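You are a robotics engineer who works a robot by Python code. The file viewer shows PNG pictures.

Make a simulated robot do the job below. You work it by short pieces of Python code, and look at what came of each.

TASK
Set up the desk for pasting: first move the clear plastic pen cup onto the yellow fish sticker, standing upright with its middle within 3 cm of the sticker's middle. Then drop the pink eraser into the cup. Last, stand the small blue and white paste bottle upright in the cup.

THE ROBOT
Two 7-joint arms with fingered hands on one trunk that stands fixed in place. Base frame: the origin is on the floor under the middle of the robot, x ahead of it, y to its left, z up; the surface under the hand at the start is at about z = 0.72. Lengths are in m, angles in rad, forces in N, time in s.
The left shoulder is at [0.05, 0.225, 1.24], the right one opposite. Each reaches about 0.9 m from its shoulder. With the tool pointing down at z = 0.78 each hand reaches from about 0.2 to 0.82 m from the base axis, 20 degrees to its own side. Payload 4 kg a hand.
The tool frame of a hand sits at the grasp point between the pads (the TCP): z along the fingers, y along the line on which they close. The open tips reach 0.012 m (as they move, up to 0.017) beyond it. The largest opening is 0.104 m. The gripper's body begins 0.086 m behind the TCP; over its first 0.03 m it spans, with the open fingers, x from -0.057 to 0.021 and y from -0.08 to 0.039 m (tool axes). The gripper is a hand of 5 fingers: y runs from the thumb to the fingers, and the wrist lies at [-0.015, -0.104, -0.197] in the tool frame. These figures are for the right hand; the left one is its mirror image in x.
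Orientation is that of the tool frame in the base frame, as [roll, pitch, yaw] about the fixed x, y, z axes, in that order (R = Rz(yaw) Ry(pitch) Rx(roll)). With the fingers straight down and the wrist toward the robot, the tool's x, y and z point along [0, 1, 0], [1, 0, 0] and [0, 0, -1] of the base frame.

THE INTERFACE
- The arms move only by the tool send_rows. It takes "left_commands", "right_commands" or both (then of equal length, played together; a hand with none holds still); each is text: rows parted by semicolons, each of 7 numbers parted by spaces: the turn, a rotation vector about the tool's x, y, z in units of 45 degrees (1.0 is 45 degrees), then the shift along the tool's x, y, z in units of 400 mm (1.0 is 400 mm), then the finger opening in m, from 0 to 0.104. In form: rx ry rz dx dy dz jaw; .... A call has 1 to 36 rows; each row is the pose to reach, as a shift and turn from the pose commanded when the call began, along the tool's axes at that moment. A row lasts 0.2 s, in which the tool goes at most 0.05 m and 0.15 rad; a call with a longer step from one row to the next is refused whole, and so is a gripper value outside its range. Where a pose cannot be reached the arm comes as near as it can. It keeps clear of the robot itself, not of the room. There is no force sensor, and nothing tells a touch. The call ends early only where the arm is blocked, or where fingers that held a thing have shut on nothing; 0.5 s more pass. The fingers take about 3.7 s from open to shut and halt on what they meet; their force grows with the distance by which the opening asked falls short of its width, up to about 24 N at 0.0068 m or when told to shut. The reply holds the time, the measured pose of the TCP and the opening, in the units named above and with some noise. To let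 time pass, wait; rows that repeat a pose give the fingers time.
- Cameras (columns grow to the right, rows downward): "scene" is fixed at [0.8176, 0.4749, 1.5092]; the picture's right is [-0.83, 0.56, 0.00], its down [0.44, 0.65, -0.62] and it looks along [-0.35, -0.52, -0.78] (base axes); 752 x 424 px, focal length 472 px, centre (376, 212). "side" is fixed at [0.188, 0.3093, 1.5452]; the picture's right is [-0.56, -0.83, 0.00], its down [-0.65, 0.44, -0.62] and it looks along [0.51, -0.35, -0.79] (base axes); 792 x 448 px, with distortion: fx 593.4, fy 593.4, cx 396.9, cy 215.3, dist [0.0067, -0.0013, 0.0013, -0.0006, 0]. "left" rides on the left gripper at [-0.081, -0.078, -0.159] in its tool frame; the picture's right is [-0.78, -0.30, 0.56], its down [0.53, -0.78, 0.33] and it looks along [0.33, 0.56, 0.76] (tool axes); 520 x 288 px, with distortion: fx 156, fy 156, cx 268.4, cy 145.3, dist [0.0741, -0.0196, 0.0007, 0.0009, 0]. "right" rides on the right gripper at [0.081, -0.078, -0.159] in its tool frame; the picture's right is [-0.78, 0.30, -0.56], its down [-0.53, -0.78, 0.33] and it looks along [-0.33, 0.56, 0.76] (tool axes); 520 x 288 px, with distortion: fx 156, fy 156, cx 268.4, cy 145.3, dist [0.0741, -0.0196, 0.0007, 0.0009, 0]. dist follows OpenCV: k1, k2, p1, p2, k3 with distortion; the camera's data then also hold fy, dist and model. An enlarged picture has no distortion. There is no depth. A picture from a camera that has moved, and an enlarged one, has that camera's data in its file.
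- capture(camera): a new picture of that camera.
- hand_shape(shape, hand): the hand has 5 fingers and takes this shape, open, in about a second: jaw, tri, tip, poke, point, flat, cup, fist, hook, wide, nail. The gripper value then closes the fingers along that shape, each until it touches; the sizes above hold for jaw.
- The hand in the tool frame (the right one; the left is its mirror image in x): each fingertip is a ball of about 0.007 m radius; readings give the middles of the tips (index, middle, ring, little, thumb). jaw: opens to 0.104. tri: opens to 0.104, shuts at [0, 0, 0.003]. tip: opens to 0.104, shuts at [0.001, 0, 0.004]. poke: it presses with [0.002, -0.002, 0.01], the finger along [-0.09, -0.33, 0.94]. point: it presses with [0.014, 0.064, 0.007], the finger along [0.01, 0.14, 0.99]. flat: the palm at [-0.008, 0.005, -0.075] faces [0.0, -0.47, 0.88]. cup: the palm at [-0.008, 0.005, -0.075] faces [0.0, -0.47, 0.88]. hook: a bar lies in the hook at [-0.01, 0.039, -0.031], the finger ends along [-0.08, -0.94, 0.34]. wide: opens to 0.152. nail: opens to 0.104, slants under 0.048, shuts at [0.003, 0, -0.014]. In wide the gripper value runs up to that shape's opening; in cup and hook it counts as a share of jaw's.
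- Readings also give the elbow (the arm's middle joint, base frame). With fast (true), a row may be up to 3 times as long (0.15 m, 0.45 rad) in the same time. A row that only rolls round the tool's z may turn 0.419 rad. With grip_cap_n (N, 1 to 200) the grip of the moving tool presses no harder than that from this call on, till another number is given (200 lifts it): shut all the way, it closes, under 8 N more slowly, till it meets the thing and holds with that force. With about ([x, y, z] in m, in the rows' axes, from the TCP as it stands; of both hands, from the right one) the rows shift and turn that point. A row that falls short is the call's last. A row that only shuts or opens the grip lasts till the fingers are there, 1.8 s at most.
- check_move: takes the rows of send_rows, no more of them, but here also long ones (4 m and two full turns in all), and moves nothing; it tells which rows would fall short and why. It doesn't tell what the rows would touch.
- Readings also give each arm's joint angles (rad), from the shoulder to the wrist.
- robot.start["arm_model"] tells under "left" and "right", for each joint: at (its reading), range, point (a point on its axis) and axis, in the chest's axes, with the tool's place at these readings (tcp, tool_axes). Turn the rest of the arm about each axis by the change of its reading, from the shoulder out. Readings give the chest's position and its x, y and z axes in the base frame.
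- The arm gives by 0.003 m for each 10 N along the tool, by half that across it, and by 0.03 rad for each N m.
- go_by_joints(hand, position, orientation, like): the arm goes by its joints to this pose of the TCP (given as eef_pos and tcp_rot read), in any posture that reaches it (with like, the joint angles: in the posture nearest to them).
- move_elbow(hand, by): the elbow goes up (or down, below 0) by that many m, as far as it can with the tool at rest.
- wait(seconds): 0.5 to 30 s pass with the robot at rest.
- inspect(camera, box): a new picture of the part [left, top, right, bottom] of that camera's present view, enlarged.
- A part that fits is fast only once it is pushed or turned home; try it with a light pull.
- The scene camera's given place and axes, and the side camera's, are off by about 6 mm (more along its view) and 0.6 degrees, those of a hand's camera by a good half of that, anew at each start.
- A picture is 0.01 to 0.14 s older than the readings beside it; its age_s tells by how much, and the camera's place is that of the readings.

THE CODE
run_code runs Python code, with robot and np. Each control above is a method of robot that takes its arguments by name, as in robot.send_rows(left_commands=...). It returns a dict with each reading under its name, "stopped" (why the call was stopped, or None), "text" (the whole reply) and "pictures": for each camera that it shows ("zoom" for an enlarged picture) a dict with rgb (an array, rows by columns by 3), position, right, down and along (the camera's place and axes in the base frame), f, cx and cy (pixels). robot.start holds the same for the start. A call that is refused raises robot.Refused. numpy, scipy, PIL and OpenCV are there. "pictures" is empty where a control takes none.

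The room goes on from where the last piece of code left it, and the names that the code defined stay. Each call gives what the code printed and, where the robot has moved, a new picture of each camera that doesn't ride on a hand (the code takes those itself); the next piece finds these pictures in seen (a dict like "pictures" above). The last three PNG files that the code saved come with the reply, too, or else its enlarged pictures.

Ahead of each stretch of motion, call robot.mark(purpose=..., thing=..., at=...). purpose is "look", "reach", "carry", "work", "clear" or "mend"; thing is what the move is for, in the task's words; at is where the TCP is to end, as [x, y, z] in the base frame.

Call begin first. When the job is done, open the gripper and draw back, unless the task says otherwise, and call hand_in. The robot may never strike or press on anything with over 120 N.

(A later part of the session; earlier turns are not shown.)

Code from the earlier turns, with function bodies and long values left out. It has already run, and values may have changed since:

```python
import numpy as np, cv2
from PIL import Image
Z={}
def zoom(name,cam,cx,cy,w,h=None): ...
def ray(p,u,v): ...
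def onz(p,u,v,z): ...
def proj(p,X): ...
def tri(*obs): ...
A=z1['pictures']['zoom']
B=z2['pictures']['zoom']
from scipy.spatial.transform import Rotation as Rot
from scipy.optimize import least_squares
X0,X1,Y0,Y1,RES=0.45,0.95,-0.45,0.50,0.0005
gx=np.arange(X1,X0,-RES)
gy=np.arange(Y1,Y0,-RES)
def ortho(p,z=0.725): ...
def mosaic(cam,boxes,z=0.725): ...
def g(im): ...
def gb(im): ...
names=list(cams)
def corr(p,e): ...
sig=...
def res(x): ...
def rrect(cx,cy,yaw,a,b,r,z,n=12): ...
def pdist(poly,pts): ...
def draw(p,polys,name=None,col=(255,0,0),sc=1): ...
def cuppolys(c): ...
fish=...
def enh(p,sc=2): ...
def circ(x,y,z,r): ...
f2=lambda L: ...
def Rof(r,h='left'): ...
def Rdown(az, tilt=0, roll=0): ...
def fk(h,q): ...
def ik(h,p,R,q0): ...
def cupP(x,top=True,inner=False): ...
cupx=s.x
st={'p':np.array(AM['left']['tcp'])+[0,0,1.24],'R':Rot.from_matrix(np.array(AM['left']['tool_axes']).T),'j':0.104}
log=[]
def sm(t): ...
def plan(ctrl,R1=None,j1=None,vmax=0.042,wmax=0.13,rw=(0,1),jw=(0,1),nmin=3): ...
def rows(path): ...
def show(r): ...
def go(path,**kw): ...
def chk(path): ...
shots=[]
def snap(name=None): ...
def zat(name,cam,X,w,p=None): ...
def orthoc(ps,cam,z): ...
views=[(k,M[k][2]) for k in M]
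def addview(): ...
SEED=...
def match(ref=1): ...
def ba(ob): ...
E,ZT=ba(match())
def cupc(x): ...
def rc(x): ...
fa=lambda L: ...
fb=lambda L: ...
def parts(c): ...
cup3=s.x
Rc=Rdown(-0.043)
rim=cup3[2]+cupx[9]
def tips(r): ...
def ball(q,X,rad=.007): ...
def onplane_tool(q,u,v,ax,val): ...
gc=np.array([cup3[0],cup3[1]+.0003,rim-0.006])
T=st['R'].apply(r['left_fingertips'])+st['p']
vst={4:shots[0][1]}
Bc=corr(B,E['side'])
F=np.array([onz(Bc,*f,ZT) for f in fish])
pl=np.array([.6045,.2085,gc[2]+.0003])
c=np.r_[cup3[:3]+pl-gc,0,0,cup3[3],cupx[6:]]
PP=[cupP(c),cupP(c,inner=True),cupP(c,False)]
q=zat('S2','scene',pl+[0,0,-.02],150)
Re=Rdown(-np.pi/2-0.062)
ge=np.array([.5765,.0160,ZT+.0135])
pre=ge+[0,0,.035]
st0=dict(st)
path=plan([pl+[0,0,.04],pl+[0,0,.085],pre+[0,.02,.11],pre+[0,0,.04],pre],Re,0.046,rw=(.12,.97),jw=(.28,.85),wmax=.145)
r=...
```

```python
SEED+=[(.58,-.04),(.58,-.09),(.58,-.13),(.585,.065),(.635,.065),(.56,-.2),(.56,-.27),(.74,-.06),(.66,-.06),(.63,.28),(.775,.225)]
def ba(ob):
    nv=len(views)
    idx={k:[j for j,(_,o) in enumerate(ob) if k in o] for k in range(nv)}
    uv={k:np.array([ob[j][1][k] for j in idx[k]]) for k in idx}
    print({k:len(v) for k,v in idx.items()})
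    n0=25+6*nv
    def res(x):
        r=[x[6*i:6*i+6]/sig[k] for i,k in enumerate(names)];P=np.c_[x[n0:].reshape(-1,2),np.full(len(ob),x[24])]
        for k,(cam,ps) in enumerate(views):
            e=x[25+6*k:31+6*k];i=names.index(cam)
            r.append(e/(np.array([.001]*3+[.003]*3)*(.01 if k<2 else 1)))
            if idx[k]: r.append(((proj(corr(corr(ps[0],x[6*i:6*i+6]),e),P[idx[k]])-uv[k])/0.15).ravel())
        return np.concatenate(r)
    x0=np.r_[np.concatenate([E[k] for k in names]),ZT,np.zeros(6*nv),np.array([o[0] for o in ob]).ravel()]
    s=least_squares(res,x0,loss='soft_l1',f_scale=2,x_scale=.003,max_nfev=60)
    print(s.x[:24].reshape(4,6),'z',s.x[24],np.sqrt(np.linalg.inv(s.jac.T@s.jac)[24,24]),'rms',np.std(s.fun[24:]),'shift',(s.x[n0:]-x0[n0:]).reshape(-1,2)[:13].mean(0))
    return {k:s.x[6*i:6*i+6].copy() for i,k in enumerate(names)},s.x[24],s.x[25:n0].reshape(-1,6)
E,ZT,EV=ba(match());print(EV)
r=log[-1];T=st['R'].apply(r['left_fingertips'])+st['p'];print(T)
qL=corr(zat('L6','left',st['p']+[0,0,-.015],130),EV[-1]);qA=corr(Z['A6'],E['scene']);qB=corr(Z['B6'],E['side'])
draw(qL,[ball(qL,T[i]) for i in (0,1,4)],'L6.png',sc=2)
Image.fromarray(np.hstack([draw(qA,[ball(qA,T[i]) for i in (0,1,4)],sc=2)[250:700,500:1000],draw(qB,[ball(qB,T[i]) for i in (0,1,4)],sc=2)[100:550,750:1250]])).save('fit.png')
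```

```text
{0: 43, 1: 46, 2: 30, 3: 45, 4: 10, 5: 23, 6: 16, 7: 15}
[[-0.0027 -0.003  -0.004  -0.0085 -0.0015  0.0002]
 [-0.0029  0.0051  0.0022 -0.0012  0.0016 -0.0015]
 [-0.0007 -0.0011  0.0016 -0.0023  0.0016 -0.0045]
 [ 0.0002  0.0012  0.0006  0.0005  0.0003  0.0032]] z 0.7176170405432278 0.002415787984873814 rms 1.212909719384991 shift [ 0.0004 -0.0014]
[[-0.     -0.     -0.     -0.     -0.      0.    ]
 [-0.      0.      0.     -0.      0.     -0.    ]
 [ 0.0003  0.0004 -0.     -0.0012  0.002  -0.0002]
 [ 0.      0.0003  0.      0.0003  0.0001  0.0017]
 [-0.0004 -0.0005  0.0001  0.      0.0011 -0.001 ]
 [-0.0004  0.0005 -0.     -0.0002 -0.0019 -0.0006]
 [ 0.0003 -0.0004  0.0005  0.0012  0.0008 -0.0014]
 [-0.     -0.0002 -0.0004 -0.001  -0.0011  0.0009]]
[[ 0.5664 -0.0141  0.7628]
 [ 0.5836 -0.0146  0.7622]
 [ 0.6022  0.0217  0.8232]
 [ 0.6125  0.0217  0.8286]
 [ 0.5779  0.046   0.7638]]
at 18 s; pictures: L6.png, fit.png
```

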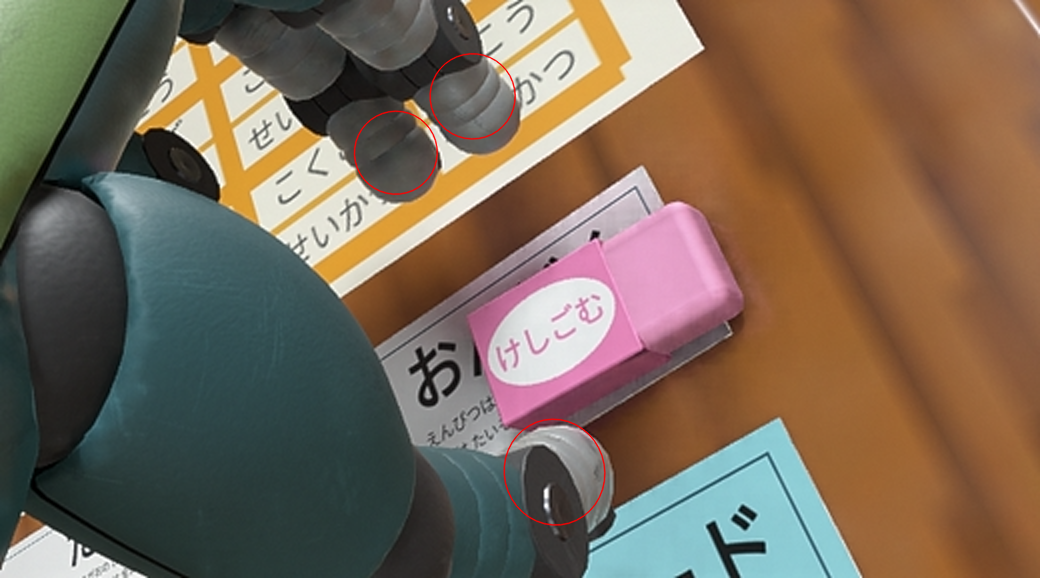

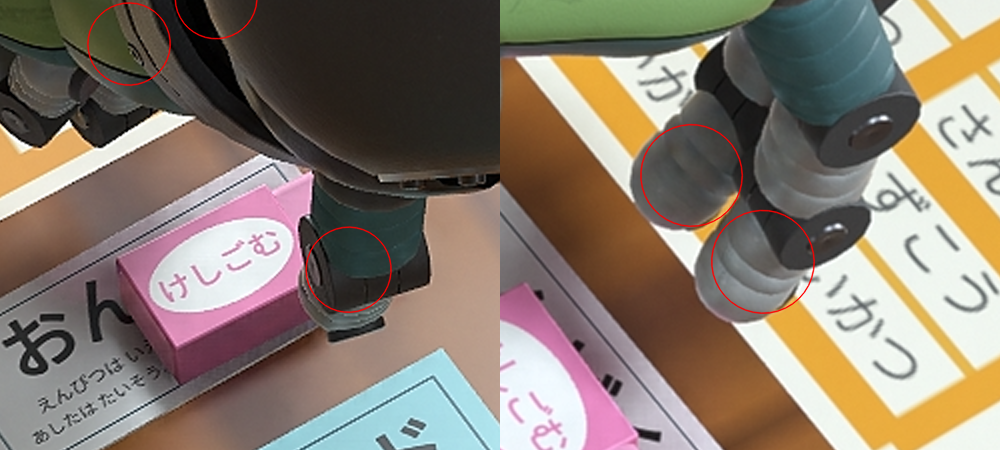

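```python
for i,o in [(0,((qL,238,55),(qB,498,185))),(1,((qL,199.5,80),(qB,465.5,139.5))),(4,((qL,281.5,241),(qA,422.5,271.5)))]:
    X,e=tri(*o);print(X,e,X-T[i])
eA=corr(Z['erA'],E['scene']);eB=corr(Z['erB'],E['side'])
ER=[]
for a,b,l in [((317,180),(405,166),(467,315)),((347,228),(336,202),(506,424)),((396,144),(463,247),(599,239)),((427,189),(395,285),(644,348))]:
    X,e=tri((eA,*a),(eB,*b),(qL,l[0]/2,l[1]/2));ER.append(X);print(X,e)
def erbox(c,R,L=.047,W=.0215,H=.0112):
    V=np.array([[sx*L/2,sy*W/2,sz*H/2] for sz in(1,-1) for sx,sy in((1,-1),(1,1),(-1,1),(-1,-1),(1,-1))]);V=R.apply(V)+c
    return [V[:5],V[5:]]+[V[[i,i+5]] for i in range(4)]
ER=np.array(ER);ax=(ER[0]+ER[1]-ER[2]-ER[3]);yaw=np.arctan2(ax[1],ax[0]);Rer=Rot.from_euler('z',yaw)
ec=(ER[0]+ER[1])/2+Rer.apply([-.0235,0,-.0056]);print(ec,yaw)
Image.fromarray(np.hstack([draw(qL,erbox(ec,Rer),sc=2)[100:550,400:850],draw(eB,erbox(ec,Rer),sc=2)[290:740,600:1050],draw(eA,erbox(ec,Rer),sc=2)[150:600,570:1020]])).save('fit.png')
qc=zat('A7','scene',pl+[0,0,-.03],130)
Image.fromarray(cv2.resize(enh(qc)['rgb'][:,150:600],None,fx=2,fy=2,interpolation=cv2.INTER_CUBIC)).save('a.png')
```

```text
[ 0.5667 -0.0114  0.7628] [0.0001, 0.0001] [0.0003 0.0027 0.0001]
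[ 0.5837 -0.0129  0.7624] [0.0002, 0.0002] [0.0001 0.0017 0.0002]
[0.5794 0.0466 0.759 ] [0.0002, 0.0002] [ 0.0015  0.0006 -0.0047]
[0.5986 0.0018 0.7298] [0.0002, 0.0003, 0.0001]
[0.6    0.0232 0.729 ] [0.0004, 0.0005, 0.0003]
[0.5692 0.0038 0.7294] [0.0001, 0.0002, 0.0003]
[0.5702 0.025  0.7293] [0.0002, 0.0004, 0.0002]
[0.5758 0.014  0.7238] -0.06402435034511088
at 18 s; pictures: fit.png, A7.png, a.png
```

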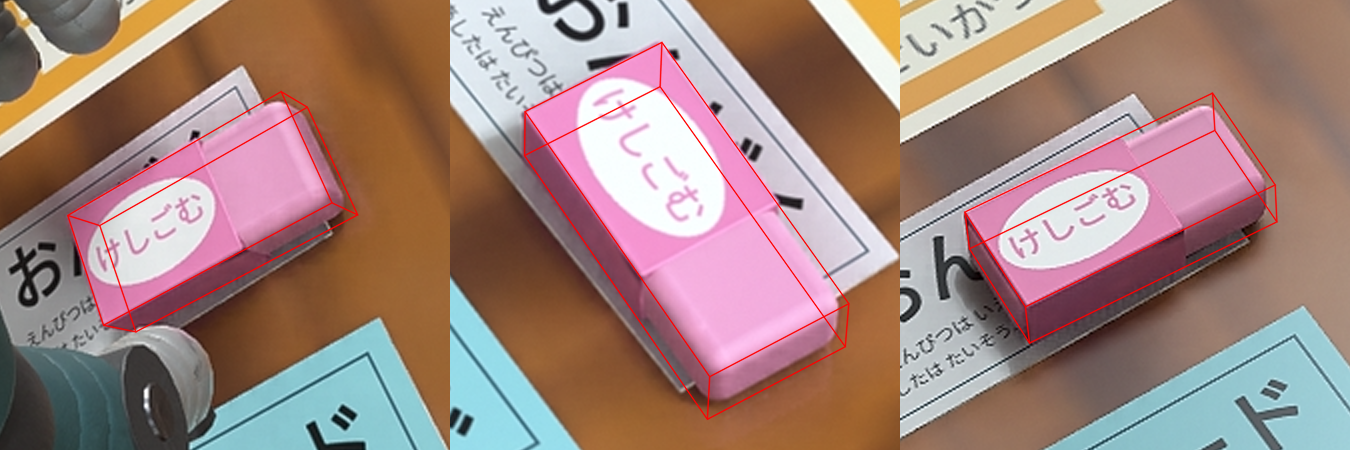

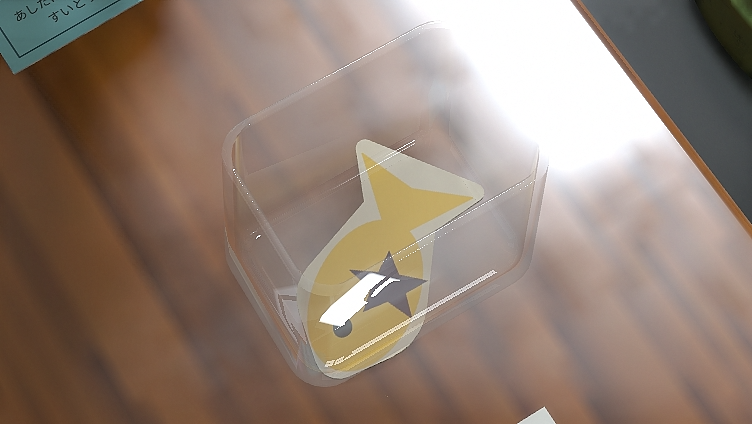

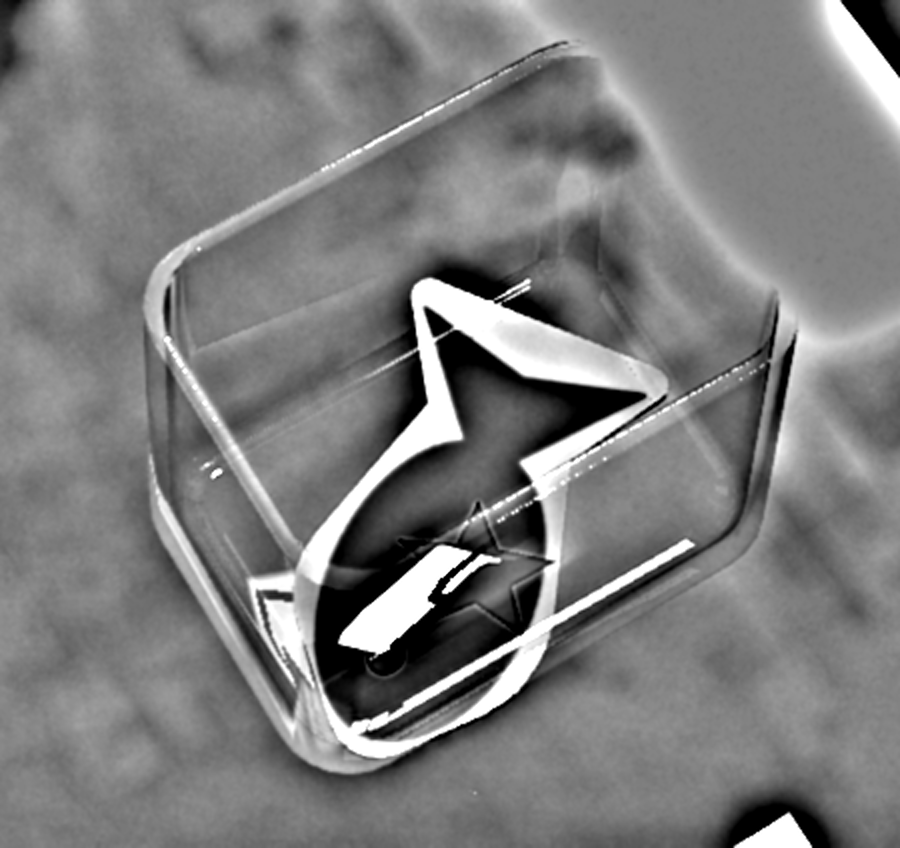

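```python
oA=f2([(143,305),(155,265),(190,238),(350,147),(520,53),(565,40),(160,355),(230,470),(797,325),(775,365),(700,412),(600,470)])
iA=f2([(165,305),(178,268),(205,250),(350,167),(530,68),(180,352),(250,467),(776,320),(755,355),(690,392)])
bb=f2([(153,520),(220,635),(290,745),(320,768),(355,773),(600,645),(740,565),(760,535)])
def f(x):
    c=np.r_[x[:3],0,0,x[3],cupx[6:]]
    return np.r_[pdist(proj(qc,cupP(c)),oA),pdist(proj(qc,cupP(c,inner=True)),iA),pdist(proj(qc,cupP(c,False)),bb),(x[2]-ZT-.003)/.0005]
s=least_squares(f,[.604,.208,ZT+.003,-.04],x_scale=.01);cup4=s.x;print(cup4,np.round(s.fun,1))
ge=np.array([.5758,.0127,.7299])
robot.mark(purpose='reach',thing='pink eraser',at=ge.tolist())
path=plan([ge+[0,0,.015],ge],Re,0.036,nmin=5,jw=(0,.7));path.append((ge,Re,0.0))
r=go(path,grip_cap_n=6)
snap();qL=zat('L7','left',st['p']+[0,0,-.005],110);qB=zat('B7','side',st['p'],132)
draw(qL,erbox(ec,Rer),'L7.png',sc=2);None
```

```text
[ 0.603   0.2069  0.7215 -0.0653] [ 0.2  0.7  0.1  2.3  3.4  1.   0.8  1.3  0.7  1.1  2.1  2.6 -1.7 -0.5 -0.3  1.8  2.7  0.6  1.2 -0.9 -0.  -0.1  1.   0.4 -0.8 -0.8 -1.1  1.6  2.6
  2.1  1.8]
t 20.6 stopped None pos [0.5767, 0.0126, 0.7329] rot [3.141, -0.001, -0.064] w 0.0173
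 tips [[-0.0093, 0.0149, 0.0045], [0.0088, 0.0151, 0.0043], [0.0252, -0.0071, -0.0594], [0.036, -0.0081, -0.0652], [0.0005, -0.0187, 0.0026]]
 q [0.881, 0.187, -1.114, 0.82, 1.525, -1.065, -1.321] elbow [0.3246, 0.2714, 1.0251]
 err [ 0.0009 -0.0001  0.003 ] [-0.0007 -0.001  -0.002 ]
at 21 s; pictures: scene, side, B7.png, L7.png
```

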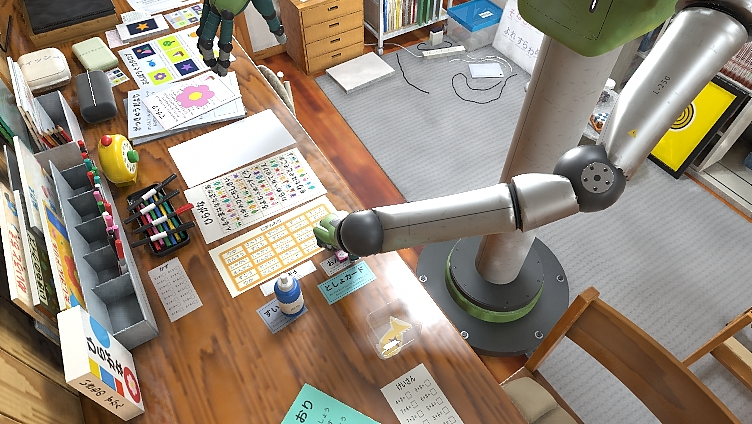

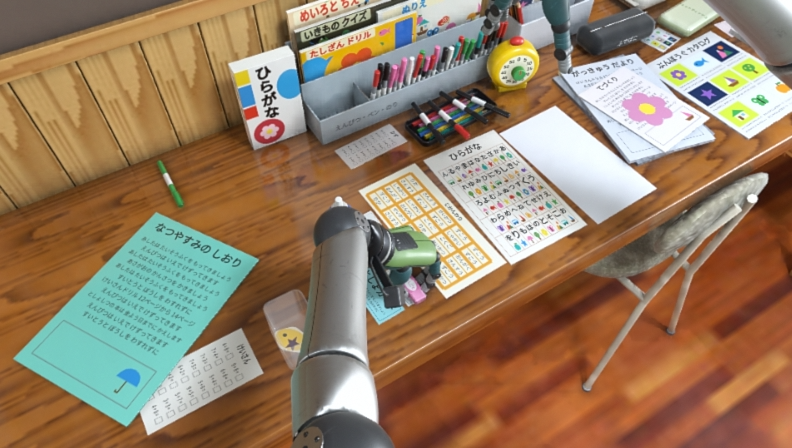

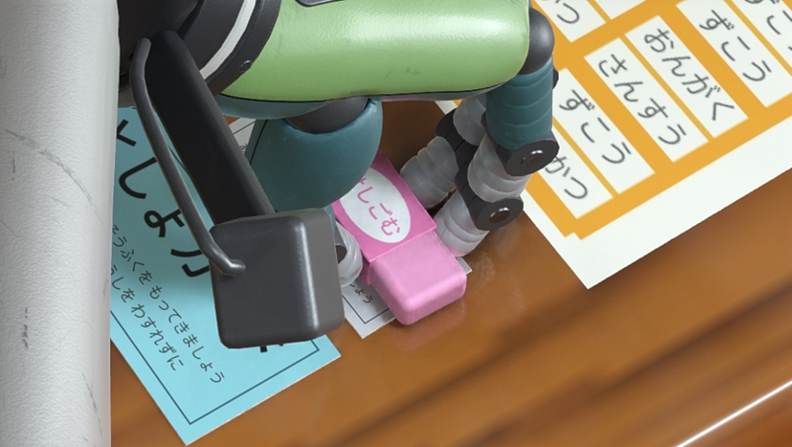

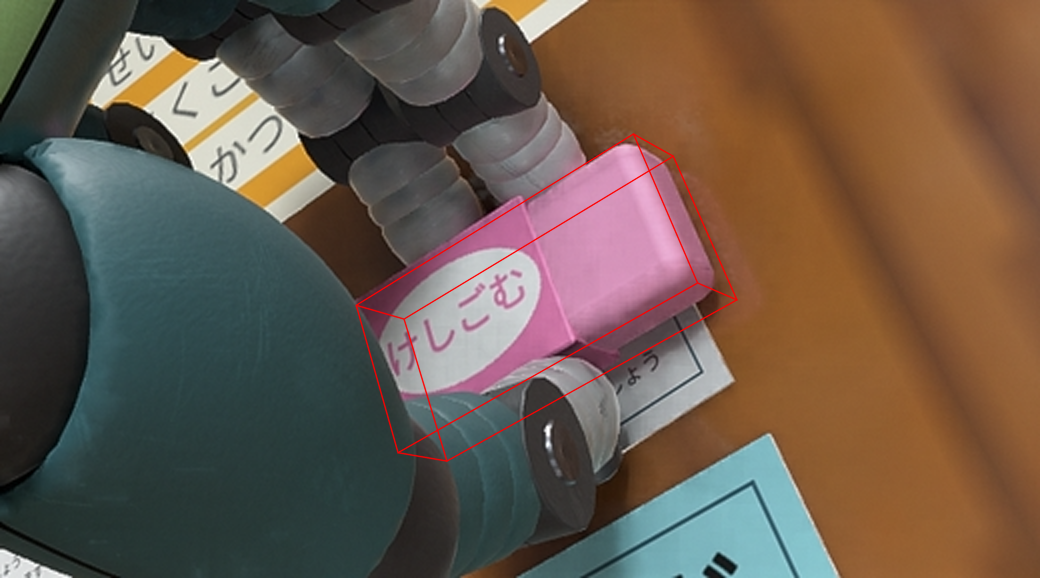

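```python
EL,EW,EH=.0465,.0214,.0112
xm=EL/2-.0296
KP={'ff':[EL/2,-EW/2,EH/2],'ft':[EL/2,EW/2,EH/2],'mf':[xm,-EW/2,EH/2],'mt':[xm,EW/2,EH/2],'mtb':[xm,EW/2,-EH/2]}
def locate():
    """pose correction of the present hand-camera view from the flat prints"""
    addview();ps=views[-1][1];O=orthoc(ps,'left',ZT);Gk=gb(O[0]);Gr=gb(orthoc(views[1][1],'side',ZT)[0]);P=[];U=[]
    for x,y in SEED:
        if abs(y-.02)<.02 and x<.64: continue
        r,c=int(round((X1-x)/RES)),int(round((Y1-y)/RES));h=30;s=16
        if not O[1][r-h-6:r+h+7,c-h-6:c+h+7].all(): continue
        m=cv2.matchTemplate(Gk[r-h-s:r+h+s+1,c-h-s:c+h+s+1],Gr[r-h:r+h+1,c-h:c+h+1],cv2.TM_CCOEFF_NORMED);a,b=np.unravel_index(m.argmax(),m.shape)
        if m.max()>0.88 and 0<a<2*s and 0<b<2*s:
            da=0.5*(m[a-1,b]-m[a+1,b])/(m[a-1,b]-2*m[a,b]+m[a+1,b]); db=0.5*(m[a,b-1]-m[a,b+1])/(m[a,b-1]-2*m[a,b]+m[a,b+1])
            P.append([gx[r],gy[c],ZT]);U.append(proj(corr(ps[0],E['left']),[gx[r]-RES*(a+da-s),gy[c]-RES*(b+db-s),ZT])[0])
    P=np.array(P);U=np.array(U)
    s=least_squares(lambda e:np.r_[e/np.array([.001]*3+[.003]*3),((proj(corr(corr(ps[0],E['left']),e),P)-U)/.2).ravel()],np.zeros(6),loss='soft_l1',f_scale=2,x_scale=.003)
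    print('locate',len(P),s.x,np.median(np.abs(s.fun[6:])));return s.x
ev=locate();qL=corr(corr(Z['L7'],E['left']),ev)
ob=[(qL,'ff',(178.5,151)),(qL,'mf',(260.5,98)),(qL,'mt',(288.5,170.5)),(qL,'mtb',(310,176)),(qB,'mf',(437,228)),(qB,'mt',(369,266)),(qB,'mtb',(370,286))]
def fiter(ob,x0):
    s=least_squares(lambda x:np.concatenate([proj(q,Rot.from_rotvec(x[3:]).apply(KP[k])+x[:3])[0]-uv for q,k,uv in ob]),x0,x_scale=.01);print(s.x,np.round(s.fun,1));return s.x
xe=fiter(ob,np.r_[ec,0,0,yaw])
# tool pose as seen from the hand camera (mean camera-in-tool)
Cp=np.mean([Rof(r_).inv().apply(p['position']-r_['left_eef_pos']) for p,s_,r_ in shots],0)
CR=Rot.from_matrix([Rof(r_).inv().as_matrix()@np.stack([p['right'],p['down'],p['along']],1) for p,s_,r_ in shots]).mean()
print(Cp,CR.as_matrix().T)
def intool(z):
    q=dict(z);q['position']=Cp;q['right'],q['down'],q['along']=CR.as_matrix().T;return corr(q,E['left'])
def toolpose(q,z):
    t=intool(z);Rw=np.stack([q['right'],q['down'],q['along']],1);Rt=np.stack([t['right'],t['down'],t['along']],1)
    R=Rot.from_matrix(Rw@Rt.T);return q['position']-R.apply(t['position']),R
tp,tR=toolpose(qL,Z['L7']);print('tool seen',tp,tp-st['p'],(tR*st['R'].inv()).as_rotvec())
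eT=tR.inv().apply(xe[:3]-tp);eR=tR.inv()*Rot.from_rotvec(xe[3:]);print(eT,eR.as_matrix())
print({k:v for k,v in Z['L7'].items() if k in('f','cx','cy')})
qc2=zat('B8','side',pl+[0,0,-.03],140);c=np.r_[cup4[:3],0,0,cup4[3],cupx[6:]];PP=[cupP(c),cupP(c,inner=True),cupP(c,False)];draw(qc2,PP,'B8.png',sc=1.5);None
```

```text
locate 13 [-0.0004  0.0006  0.0006 -0.002   0.0002 -0.0022] 0.43668177632035565
[ 0.5764  0.0141  0.7244 -0.0236  0.0299 -0.0596] [-0.8  0.2  0.5 -0.3  1.2  1.8  2.1  1.5  1.6 -1.2  0.9 -2.3  0.6 -0.2]
[-0.0815 -0.0784 -0.1581] [[-0.7762 -0.2954  0.557 ]
 [ 0.5344 -0.7769  0.3328]
 [ 0.3344  0.556   0.761 ]]
tool seen [0.5785 0.0128 0.733 ] [0.0027 0.0001 0.0031] [ 0.0016 -0.0027 -0.0008]
[-0.0022 -0.0011  0.0086] [[ 0.9995 -0.0036  0.0317]
 [-0.0027 -0.9997 -0.0263]
 [ 0.0318  0.0262 -0.9992]]
{'f': 744.1, 'cx': 234.0, 'cy': 1.8}
at 21 s; pictures: B8.png
```

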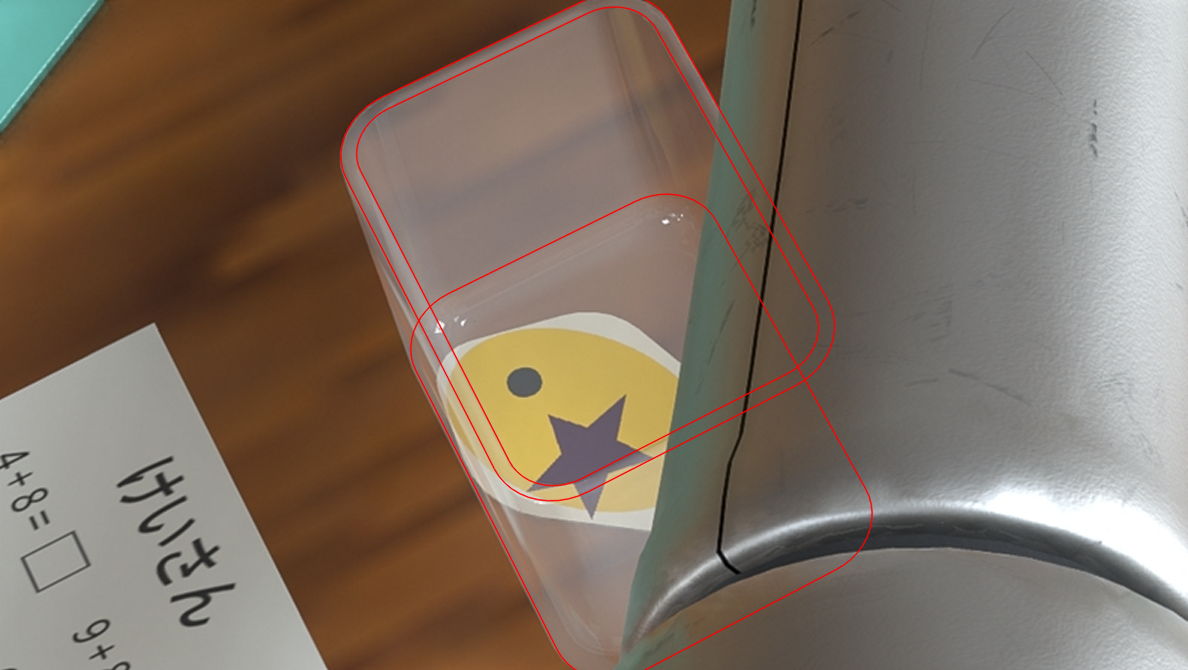

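```python
cyaw=-0.062;Rcu=Rot.from_euler('z',cyaw);rim=cup4[2]+cupx[9]
Rd=Rdown(cyaw,tilt=-0.17)
et=np.r_[cup4[:2],0]+Rcu.apply([.0232,0,0]);off=Rd.apply([-.001,-.0012,.0075])
gd=np.r_[(et-off)[:2],rim+.0145];print(gd)
pre=gd+[0,0,.012]
robot.mark(purpose='carry',thing='pink eraser',at=gd.tolist())
path=plan([ge+[0,0,.05],ge+[0,.01,.135],pre+[0,-.015,.05],pre],Rd,rw=(.08,1),wmax=.145)
c_=chk(path)
if c_['text'].startswith('every row'):
    r=go(path)
    snap();ev=locate()
    qL=corr(zat('L8','left',st['p']+[-.003,0,-.02],130),ev);qA=zat('A8','scene',st['p']+[0,0,-.03],130)
    tp,tR=toolpose(qL,Z['L8']);print('tool seen',tp,tp-st['p'],(tR*st['R'].inv()).as_rotvec())
    eb=erbox(tp+tR.apply(eT),tR*eR,EL,EW,EH)
    draw(qL,PP+eb,'L8d.png',sc=2);draw(qA,PP+eb,'A8.png',sc=1.5);draw(qL,[],'L8.png',sc=2)
```

```text
[0.6261 0.2064 0.807 ]
18 every row is in reach
left fingertips at the last pose, as now bent (base frame): [[0.641, 0.197, 0.818], [0.642, 0.214, 0.818], [0.611, 0.232, 0.876], [0.61, 0.244, 0.882], [0.609, 0.208, 0.813]]
t 24.7 stopped None pos [0.628, 0.2063, 0.8203] rot [2.97, -0.004, 1.51] w 0.0172
 tips [[-0.0084, 0.014, 0.0038], [0.008, 0.0143, 0.0037], [0.0251, -0.0049, -0.0645], [0.0369, -0.0046, -0.07], [-0.0013, -0.018, 0.0027]]
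 q [0.599, 0.642, -0.864, 1.59, 0.302, -0.932, 0.789] elbow [0.2249, 0.4218, 1.0066]
 err [ 0.0019 -0.0001  0.0013] [ 0.0039 -0.0018  0.0012]
locate 18 [-0.0005  0.0008 -0.0007 -0.002  -0.0006 -0.0005] 0.33389589366848327
tool seen [0.626  0.2065 0.8191] [-0.0001  0.0001  0.0001] [ 0.003  -0.0007  0.0006]
at 25 s; pictures: scene, side, L8d.png, A8.png, L8.png
```

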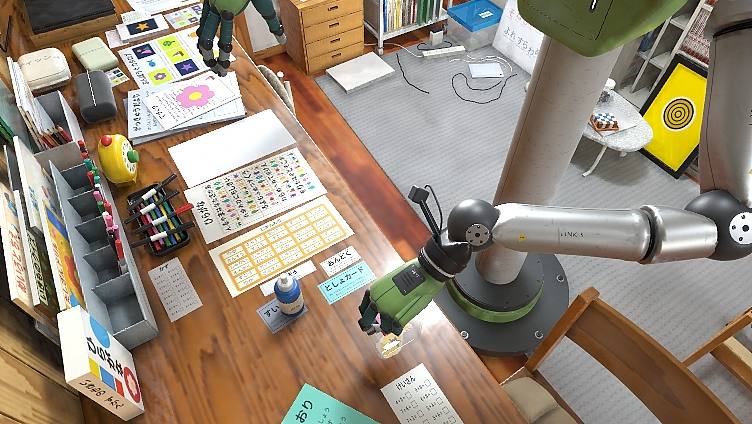

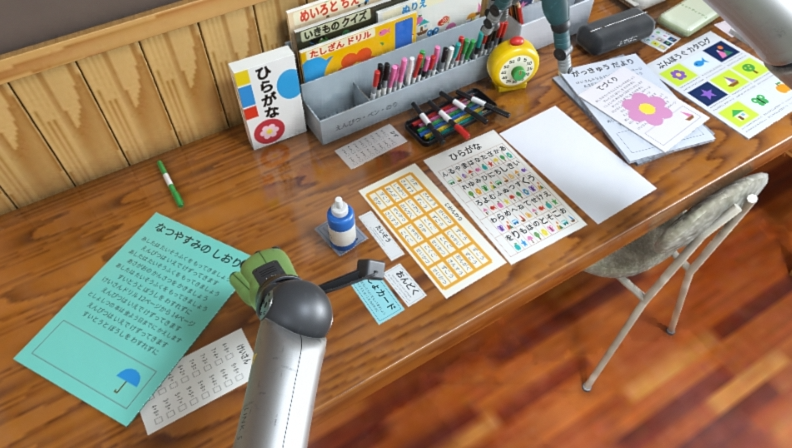

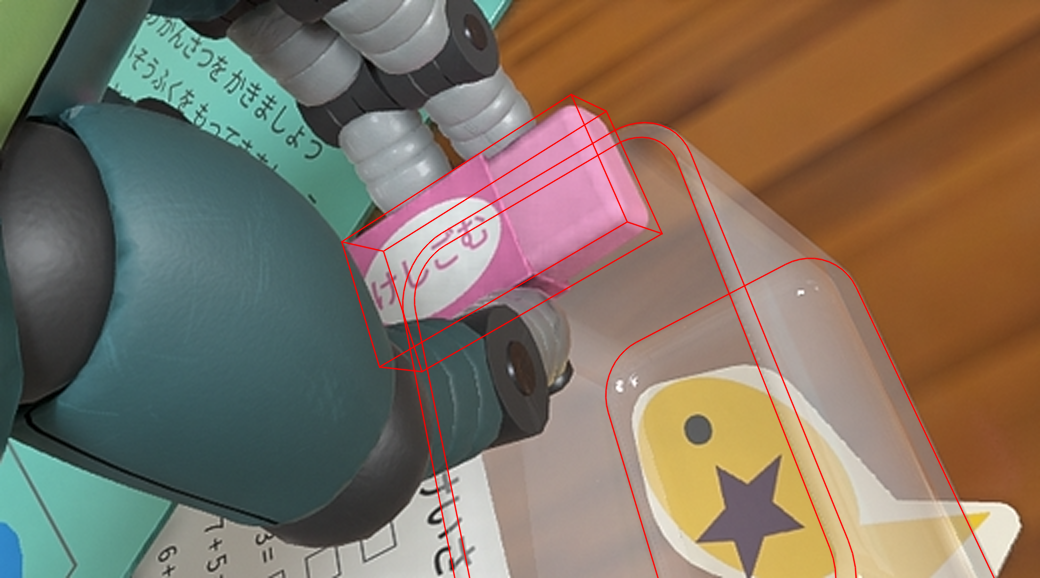

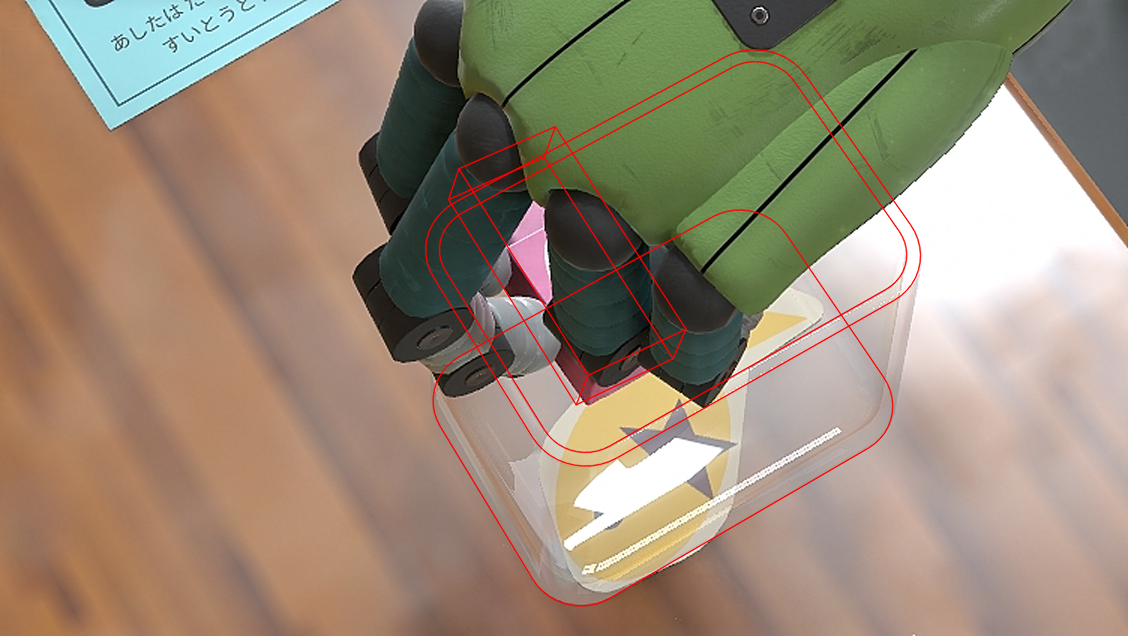

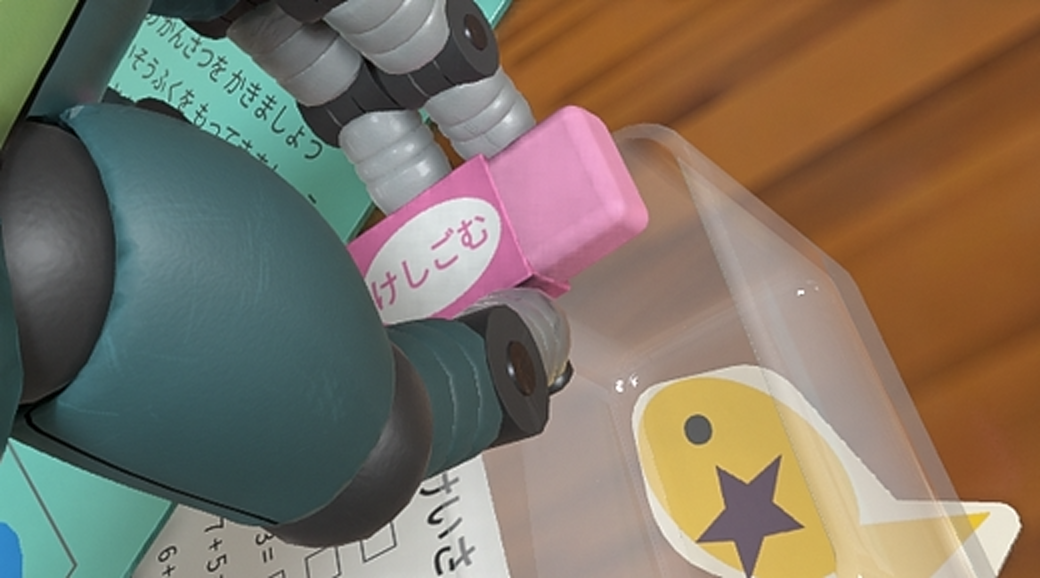

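```python
KP['ffb']=[EL/2,-EW/2,-EH/2]
ob=[(qL,'mf',(482/2,155/2)),(qL,'mt',(533/2,274/2)),(qL,'mtb',(571/2,288/2)),(qA,'ffb',(586/1.5,405/1.5)),(qA,'mf',(514/1.5,248/1.5))]
x0=np.r_[tp+tR.apply(eT),(tR*eR).as_rotvec()]
def f(x):
    R=Rot.from_rotvec(x[3:]);W=lambda k:R.apply(KP[k])+x[:3]
    return np.r_[np.concatenate([proj(q,W(k))[0]-uv for q,k,uv in ob]),pdist(proj(qL,[W('ff'),W('mf')]),np.array([[350/2,240/2]])),pdist(proj(qA,[W('ff'),W('mf')]),np.array([[546/1.5,305/1.5]])),(R*(tR*eR).inv()).as_rotvec()/.05]
s=least_squares(f,x0,x_scale=.01);xe=s.x;print(xe-x0,np.round(s.fun,1))
for x in (x0,xe):
    V=np.vstack([b[:4] for b in erbox(x[:3],Rot.from_rotvec(x[3:]),EL,EW,EH)[:2]]);print(Rcu.inv().apply(V-np.r_[cup4[:2],rim]))
print('inner half',cupx[6]/2-cupx[10],cupx[7]/2-cupx[10])
print(Rcu.inv().apply(tp+tR.apply(r['left_fingertips'])-np.r_[cup4[:2],rim]))
```

```text
[-0.0003  0.0006 -0.0002  0.0194 -0.0109  0.0427] [-1.  -0.1 -0.2  2.2 -0.8  0.3  0.   0.5 -4.3 -0.8 -1.3 -1.1  0.3  0.1  0.9]
[[ 0.0328  0.0224  0.0248]
 [ 0.0119  0.0223  0.0206]
 [ 0.0118 -0.0242  0.022 ]
 [ 0.0327 -0.0241  0.0262]
 [ 0.035   0.022   0.0138]
 [ 0.014   0.022   0.0097]
 [ 0.014  -0.0245  0.011 ]
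 [ 0.0349 -0.0244  0.0152]]
[[ 0.0315  0.0232  0.025 ]
 [ 0.0105  0.0223  0.0209]
 [ 0.0125 -0.0242  0.0216]
 [ 0.0334 -0.0232  0.0256]
 [ 0.0336  0.0232  0.014 ]
 [ 0.0126  0.0222  0.0099]
 [ 0.0146 -0.0242  0.0106]
 [ 0.0356 -0.0233  0.0146]]
inner half 0.039339218135339867 0.027113937381176942
[[ 0.0375 -0.0073  0.0252]
 [ 0.0377  0.0091  0.0254]
 [ 0.0072  0.026   0.0894]
 [ 0.0066  0.0378  0.0949]
 [ 0.0057 -0.0002  0.0209]]
at 25 s; pictures: none, as the robot has not moved
```

```python
gd=st['p']+Rcu.apply([-.0003,.0007,-.015]);Rd=Rdown(cyaw-.02,tilt=-0.17)
robot.mark(purpose='carry',thing='pink eraser',at=gd.tolist())
path=plan([gd],Rd,nmin=3)
r=go(path)
snap();qL=corr(zat('L8','left',st['p']+[-.003,0,-.02],130),ev);draw(qL,[],'L8.png',sc=2);qA=zat('A8','scene',st['p']+[0,0,-.03],130)
```

```text
t 25.5 stopped None pos [0.6273, 0.2054, 0.8051] rot [2.97, -0.003, 1.491] w 0.0172
 tips [[-0.0084, 0.014, 0.0038], [0.008, 0.0143, 0.0037], [0.0251, -0.0049, -0.0645], [0.0369, -0.0046, -0.07], [-0.0013, -0.018, 0.0027]]
 q [0.586, 0.634, -0.871, 1.56, 0.293, -0.892, 0.778] elbow [0.2219, 0.4184, 1.0033]
 err [ 0.0014 -0.0017  0.0011] [ 0.0029 -0.0018  0.0022]
at 26 s; pictures: scene, side, L8.png, A8.png
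```

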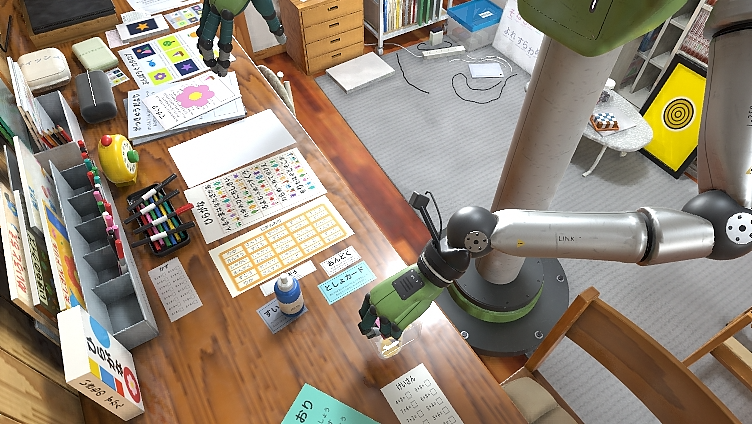

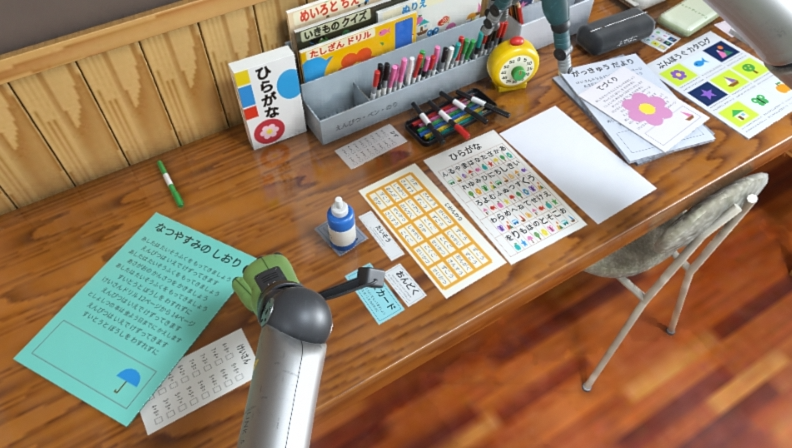

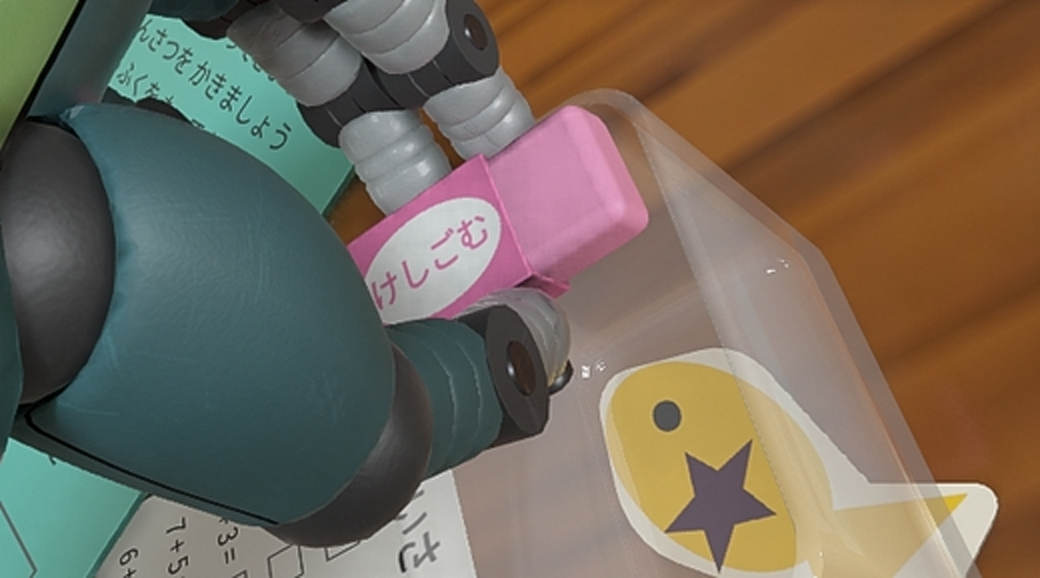

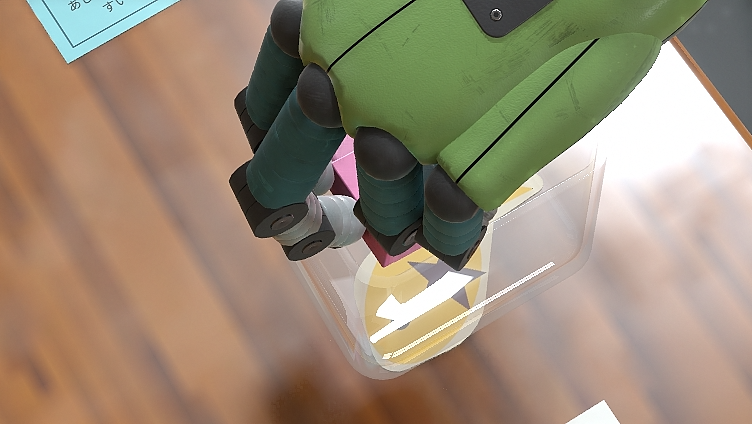

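```python
robot.mark(purpose='clear',thing='pink eraser',at=gd.tolist())
r=go([(gd,Rd,0.036)])
snap();ev=locate();qL=corr(zat('L9','left',np.r_[cup4[:2],.755],150),ev);draw(qL,[],'L9.png',sc=2);qA=zat('A9','scene',st['p']+[0,0,-.04],130)
```

```text
t 27.2 stopped None pos [0.6271, 0.2055, 0.8046] rot [2.97, -0.005, 1.493] w 0.0362
 tips [[-0.0086, 0.0252, 0.0049], [0.0077, 0.0259, 0.0043], [0.0254, -0.0067, -0.0557], [0.0372, -0.0073, -0.0629], [0.0, -0.0259, 0.0021]]
 q [0.585, 0.634, -0.871, 1.559, 0.293, -0.892, 0.778] elbow [0.2219, 0.4184, 1.0033]
 err [ 0.0012 -0.0016  0.0006] [ 0.0049 -0.002   0.0042]
code5:8: RuntimeWarning: overflow encountered in cast
  uv=proj(p,P).reshape(GX.shape+(2,)).astype(np.float32)-0.5
locate 16 [-0.0003  0.0002 -0.0006 -0.0004 -0.0013 -0.0017] 0.2729817534754275
at 27 s; pictures: scene, side, L9.png, A9.png
```

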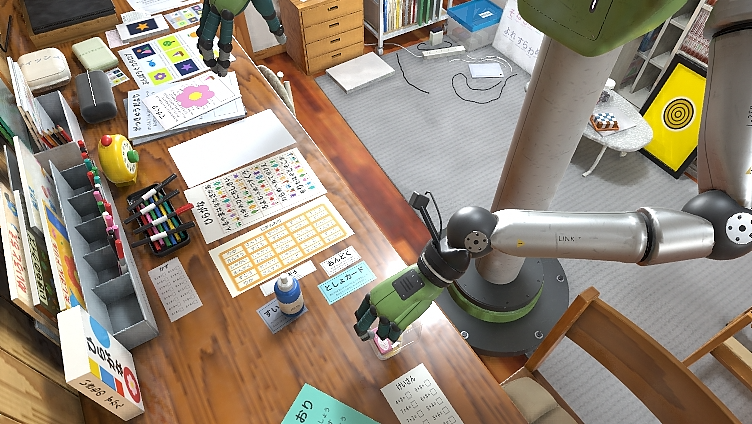

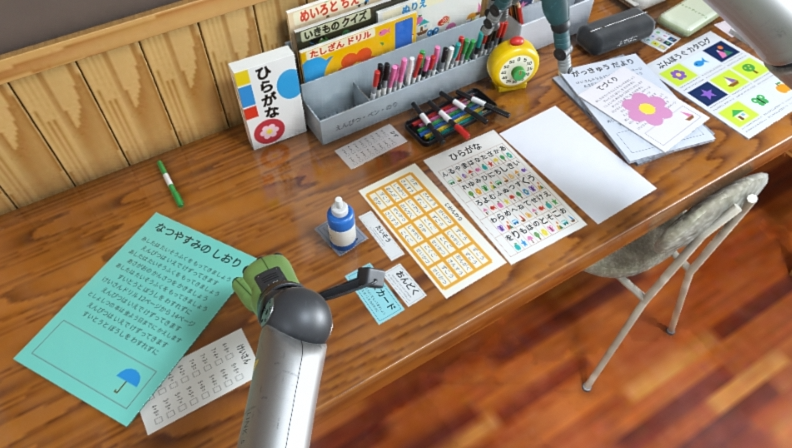

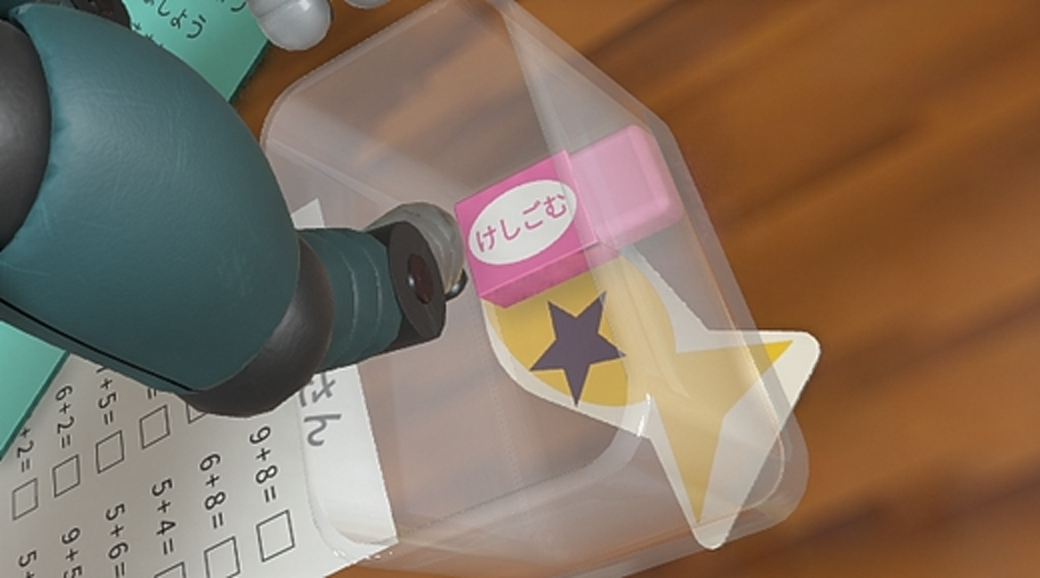

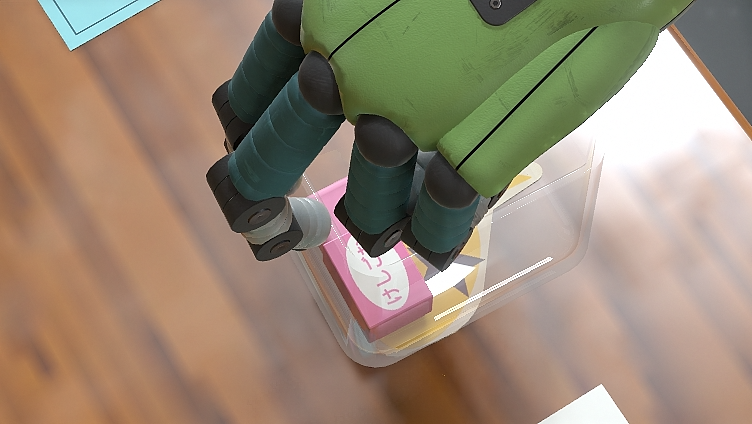

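```python
KP['ftb']=[EL/2,EW/2,-EH/2]
ob=[(qL,'ff',(454/2,206/2)),(qL,'mf',(564/2,151/2)),(qL,'ft',(481/2,296/2)),(qL,'mt',(598/2,242/2)),(qL,'ftb',(505/2,308/2)),(qA,'ff',(369,332)),(qA,'ft',(432,296)),(qA,'ftb',(432,311))]
xe=fiter(ob,np.r_[.627,.205,.728,0,0,1.5])
V=np.vstack([b[:4] for b in erbox(xe[:3],Rot.from_rotvec(xe[3:]),EL,EW,EH)[:2]]);Vc=Rcu.inv().apply(V-np.r_[cup4[:2],ZT]);print(Vc)
bA=corr(Z['botA'],E['scene']);bB=corr(Z['botB'],E['side'])
bt,_=tri((bA,338,103),(bB,376,79));print(bt)
if Vc[:,0].min()>0.008:
    Rb=Rdown(cyaw-.02);gb_=np.r_[bt[0],bt[1],.816];pre=gb_+[0,0,.037]
    robot.mark(purpose='reach',thing='small blue and white paste bottle',at=gb_.tolist())
    path=plan([gd+[0,0,.04],gd+[.015,-.025,.075],pre+[-.01,.015,.03],pre],Rb,0.056,rw=(.1,.9),jw=(.15,.8),vmax=.036)
    c_=chk(path)
    if c_['text'].startswith('every row'):
        r=go(path);snap();ev=locate()
        BP=lambda x,y,z0:[circ(x,y,z0+h,rr) for h,rr in [(.003,.0215),(.074,.022),(.085,.013),(.096,.013),(.1145,.0055)]]
        qL=corr(zat('L10','left',gb_,170),ev);qA=zat('A10','scene',gb_+[0,0,-.02],150)
        tp,tR=toolpose(qL,Z['L10']);print('tool seen',tp,tp-st['p'],(tR*st['R'].inv()).as_rotvec())
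        draw(qL,BP(*bt[:2],ZT),'L10.png',sc=2);draw(qA,BP(*bt[:2],ZT),'A10.png')
        qc2=zat('B10','side',pl+[0,0,-.03],150);draw(qc2,PP,'B10.png')
```

```text
[0.6273 0.2029 0.727  0.0214 0.0104 1.4768] [ 0.6  0.2  0.9 -0.6 -0.9 -0.1  0.  -1.2  0.1  0.1  0.9 -1.   0.2  1.   0.   0.3]
[[ 0.036   0.0204  0.0149]
 [ 0.0147  0.0211  0.0153]
 [ 0.0132 -0.0254  0.015 ]
 [ 0.0345 -0.026   0.0146]
 [ 0.0358  0.0205  0.0037]
 [ 0.0144  0.0212  0.0041]
 [ 0.0129 -0.0253  0.0038]
 [ 0.0343 -0.026   0.0034]]
[0.7228 0.0556 0.8334]
10 every row is in reach
left fingertips at the last pose, as now bent (base frame): [[0.747, 0.045, 0.849], [0.749, 0.061, 0.849], [0.718, 0.081, 0.909], [0.719, 0.093, 0.916], [0.697, 0.058, 0.85]]
t 29.7 stopped None pos [0.7242, 0.0563, 0.8539] rot [-3.14, -0.001, 1.485] w 0.0551
 tips [[-0.0097, 0.0348, 0.004], [0.0087, 0.0353, 0.0033], [0.0256, -0.0075, -0.055], [0.0362, -0.0068, -0.062], [0.0003, -0.0356, 0.0033]]
 q [0.972, 0.147, -0.942, 0.977, 0.44, -1.063, 0.625] elbow [0.3423, 0.2587, 1.0534]
 err [0.0014 0.0007 0.0009] [ 0.0011  0.0015 -0.0038]
locate 23 [-0.0002  0.0005 -0.0011 -0.0005 -0.0012  0.0004] 0.38064655247971757
tool seen [0.7233 0.0569 0.8533] [0.0005 0.0013 0.0003] [ 0.0029  0.0023 -0.0026]
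at 30 s; pictures: scene, side, L10.png, A10.png, B10.png
```

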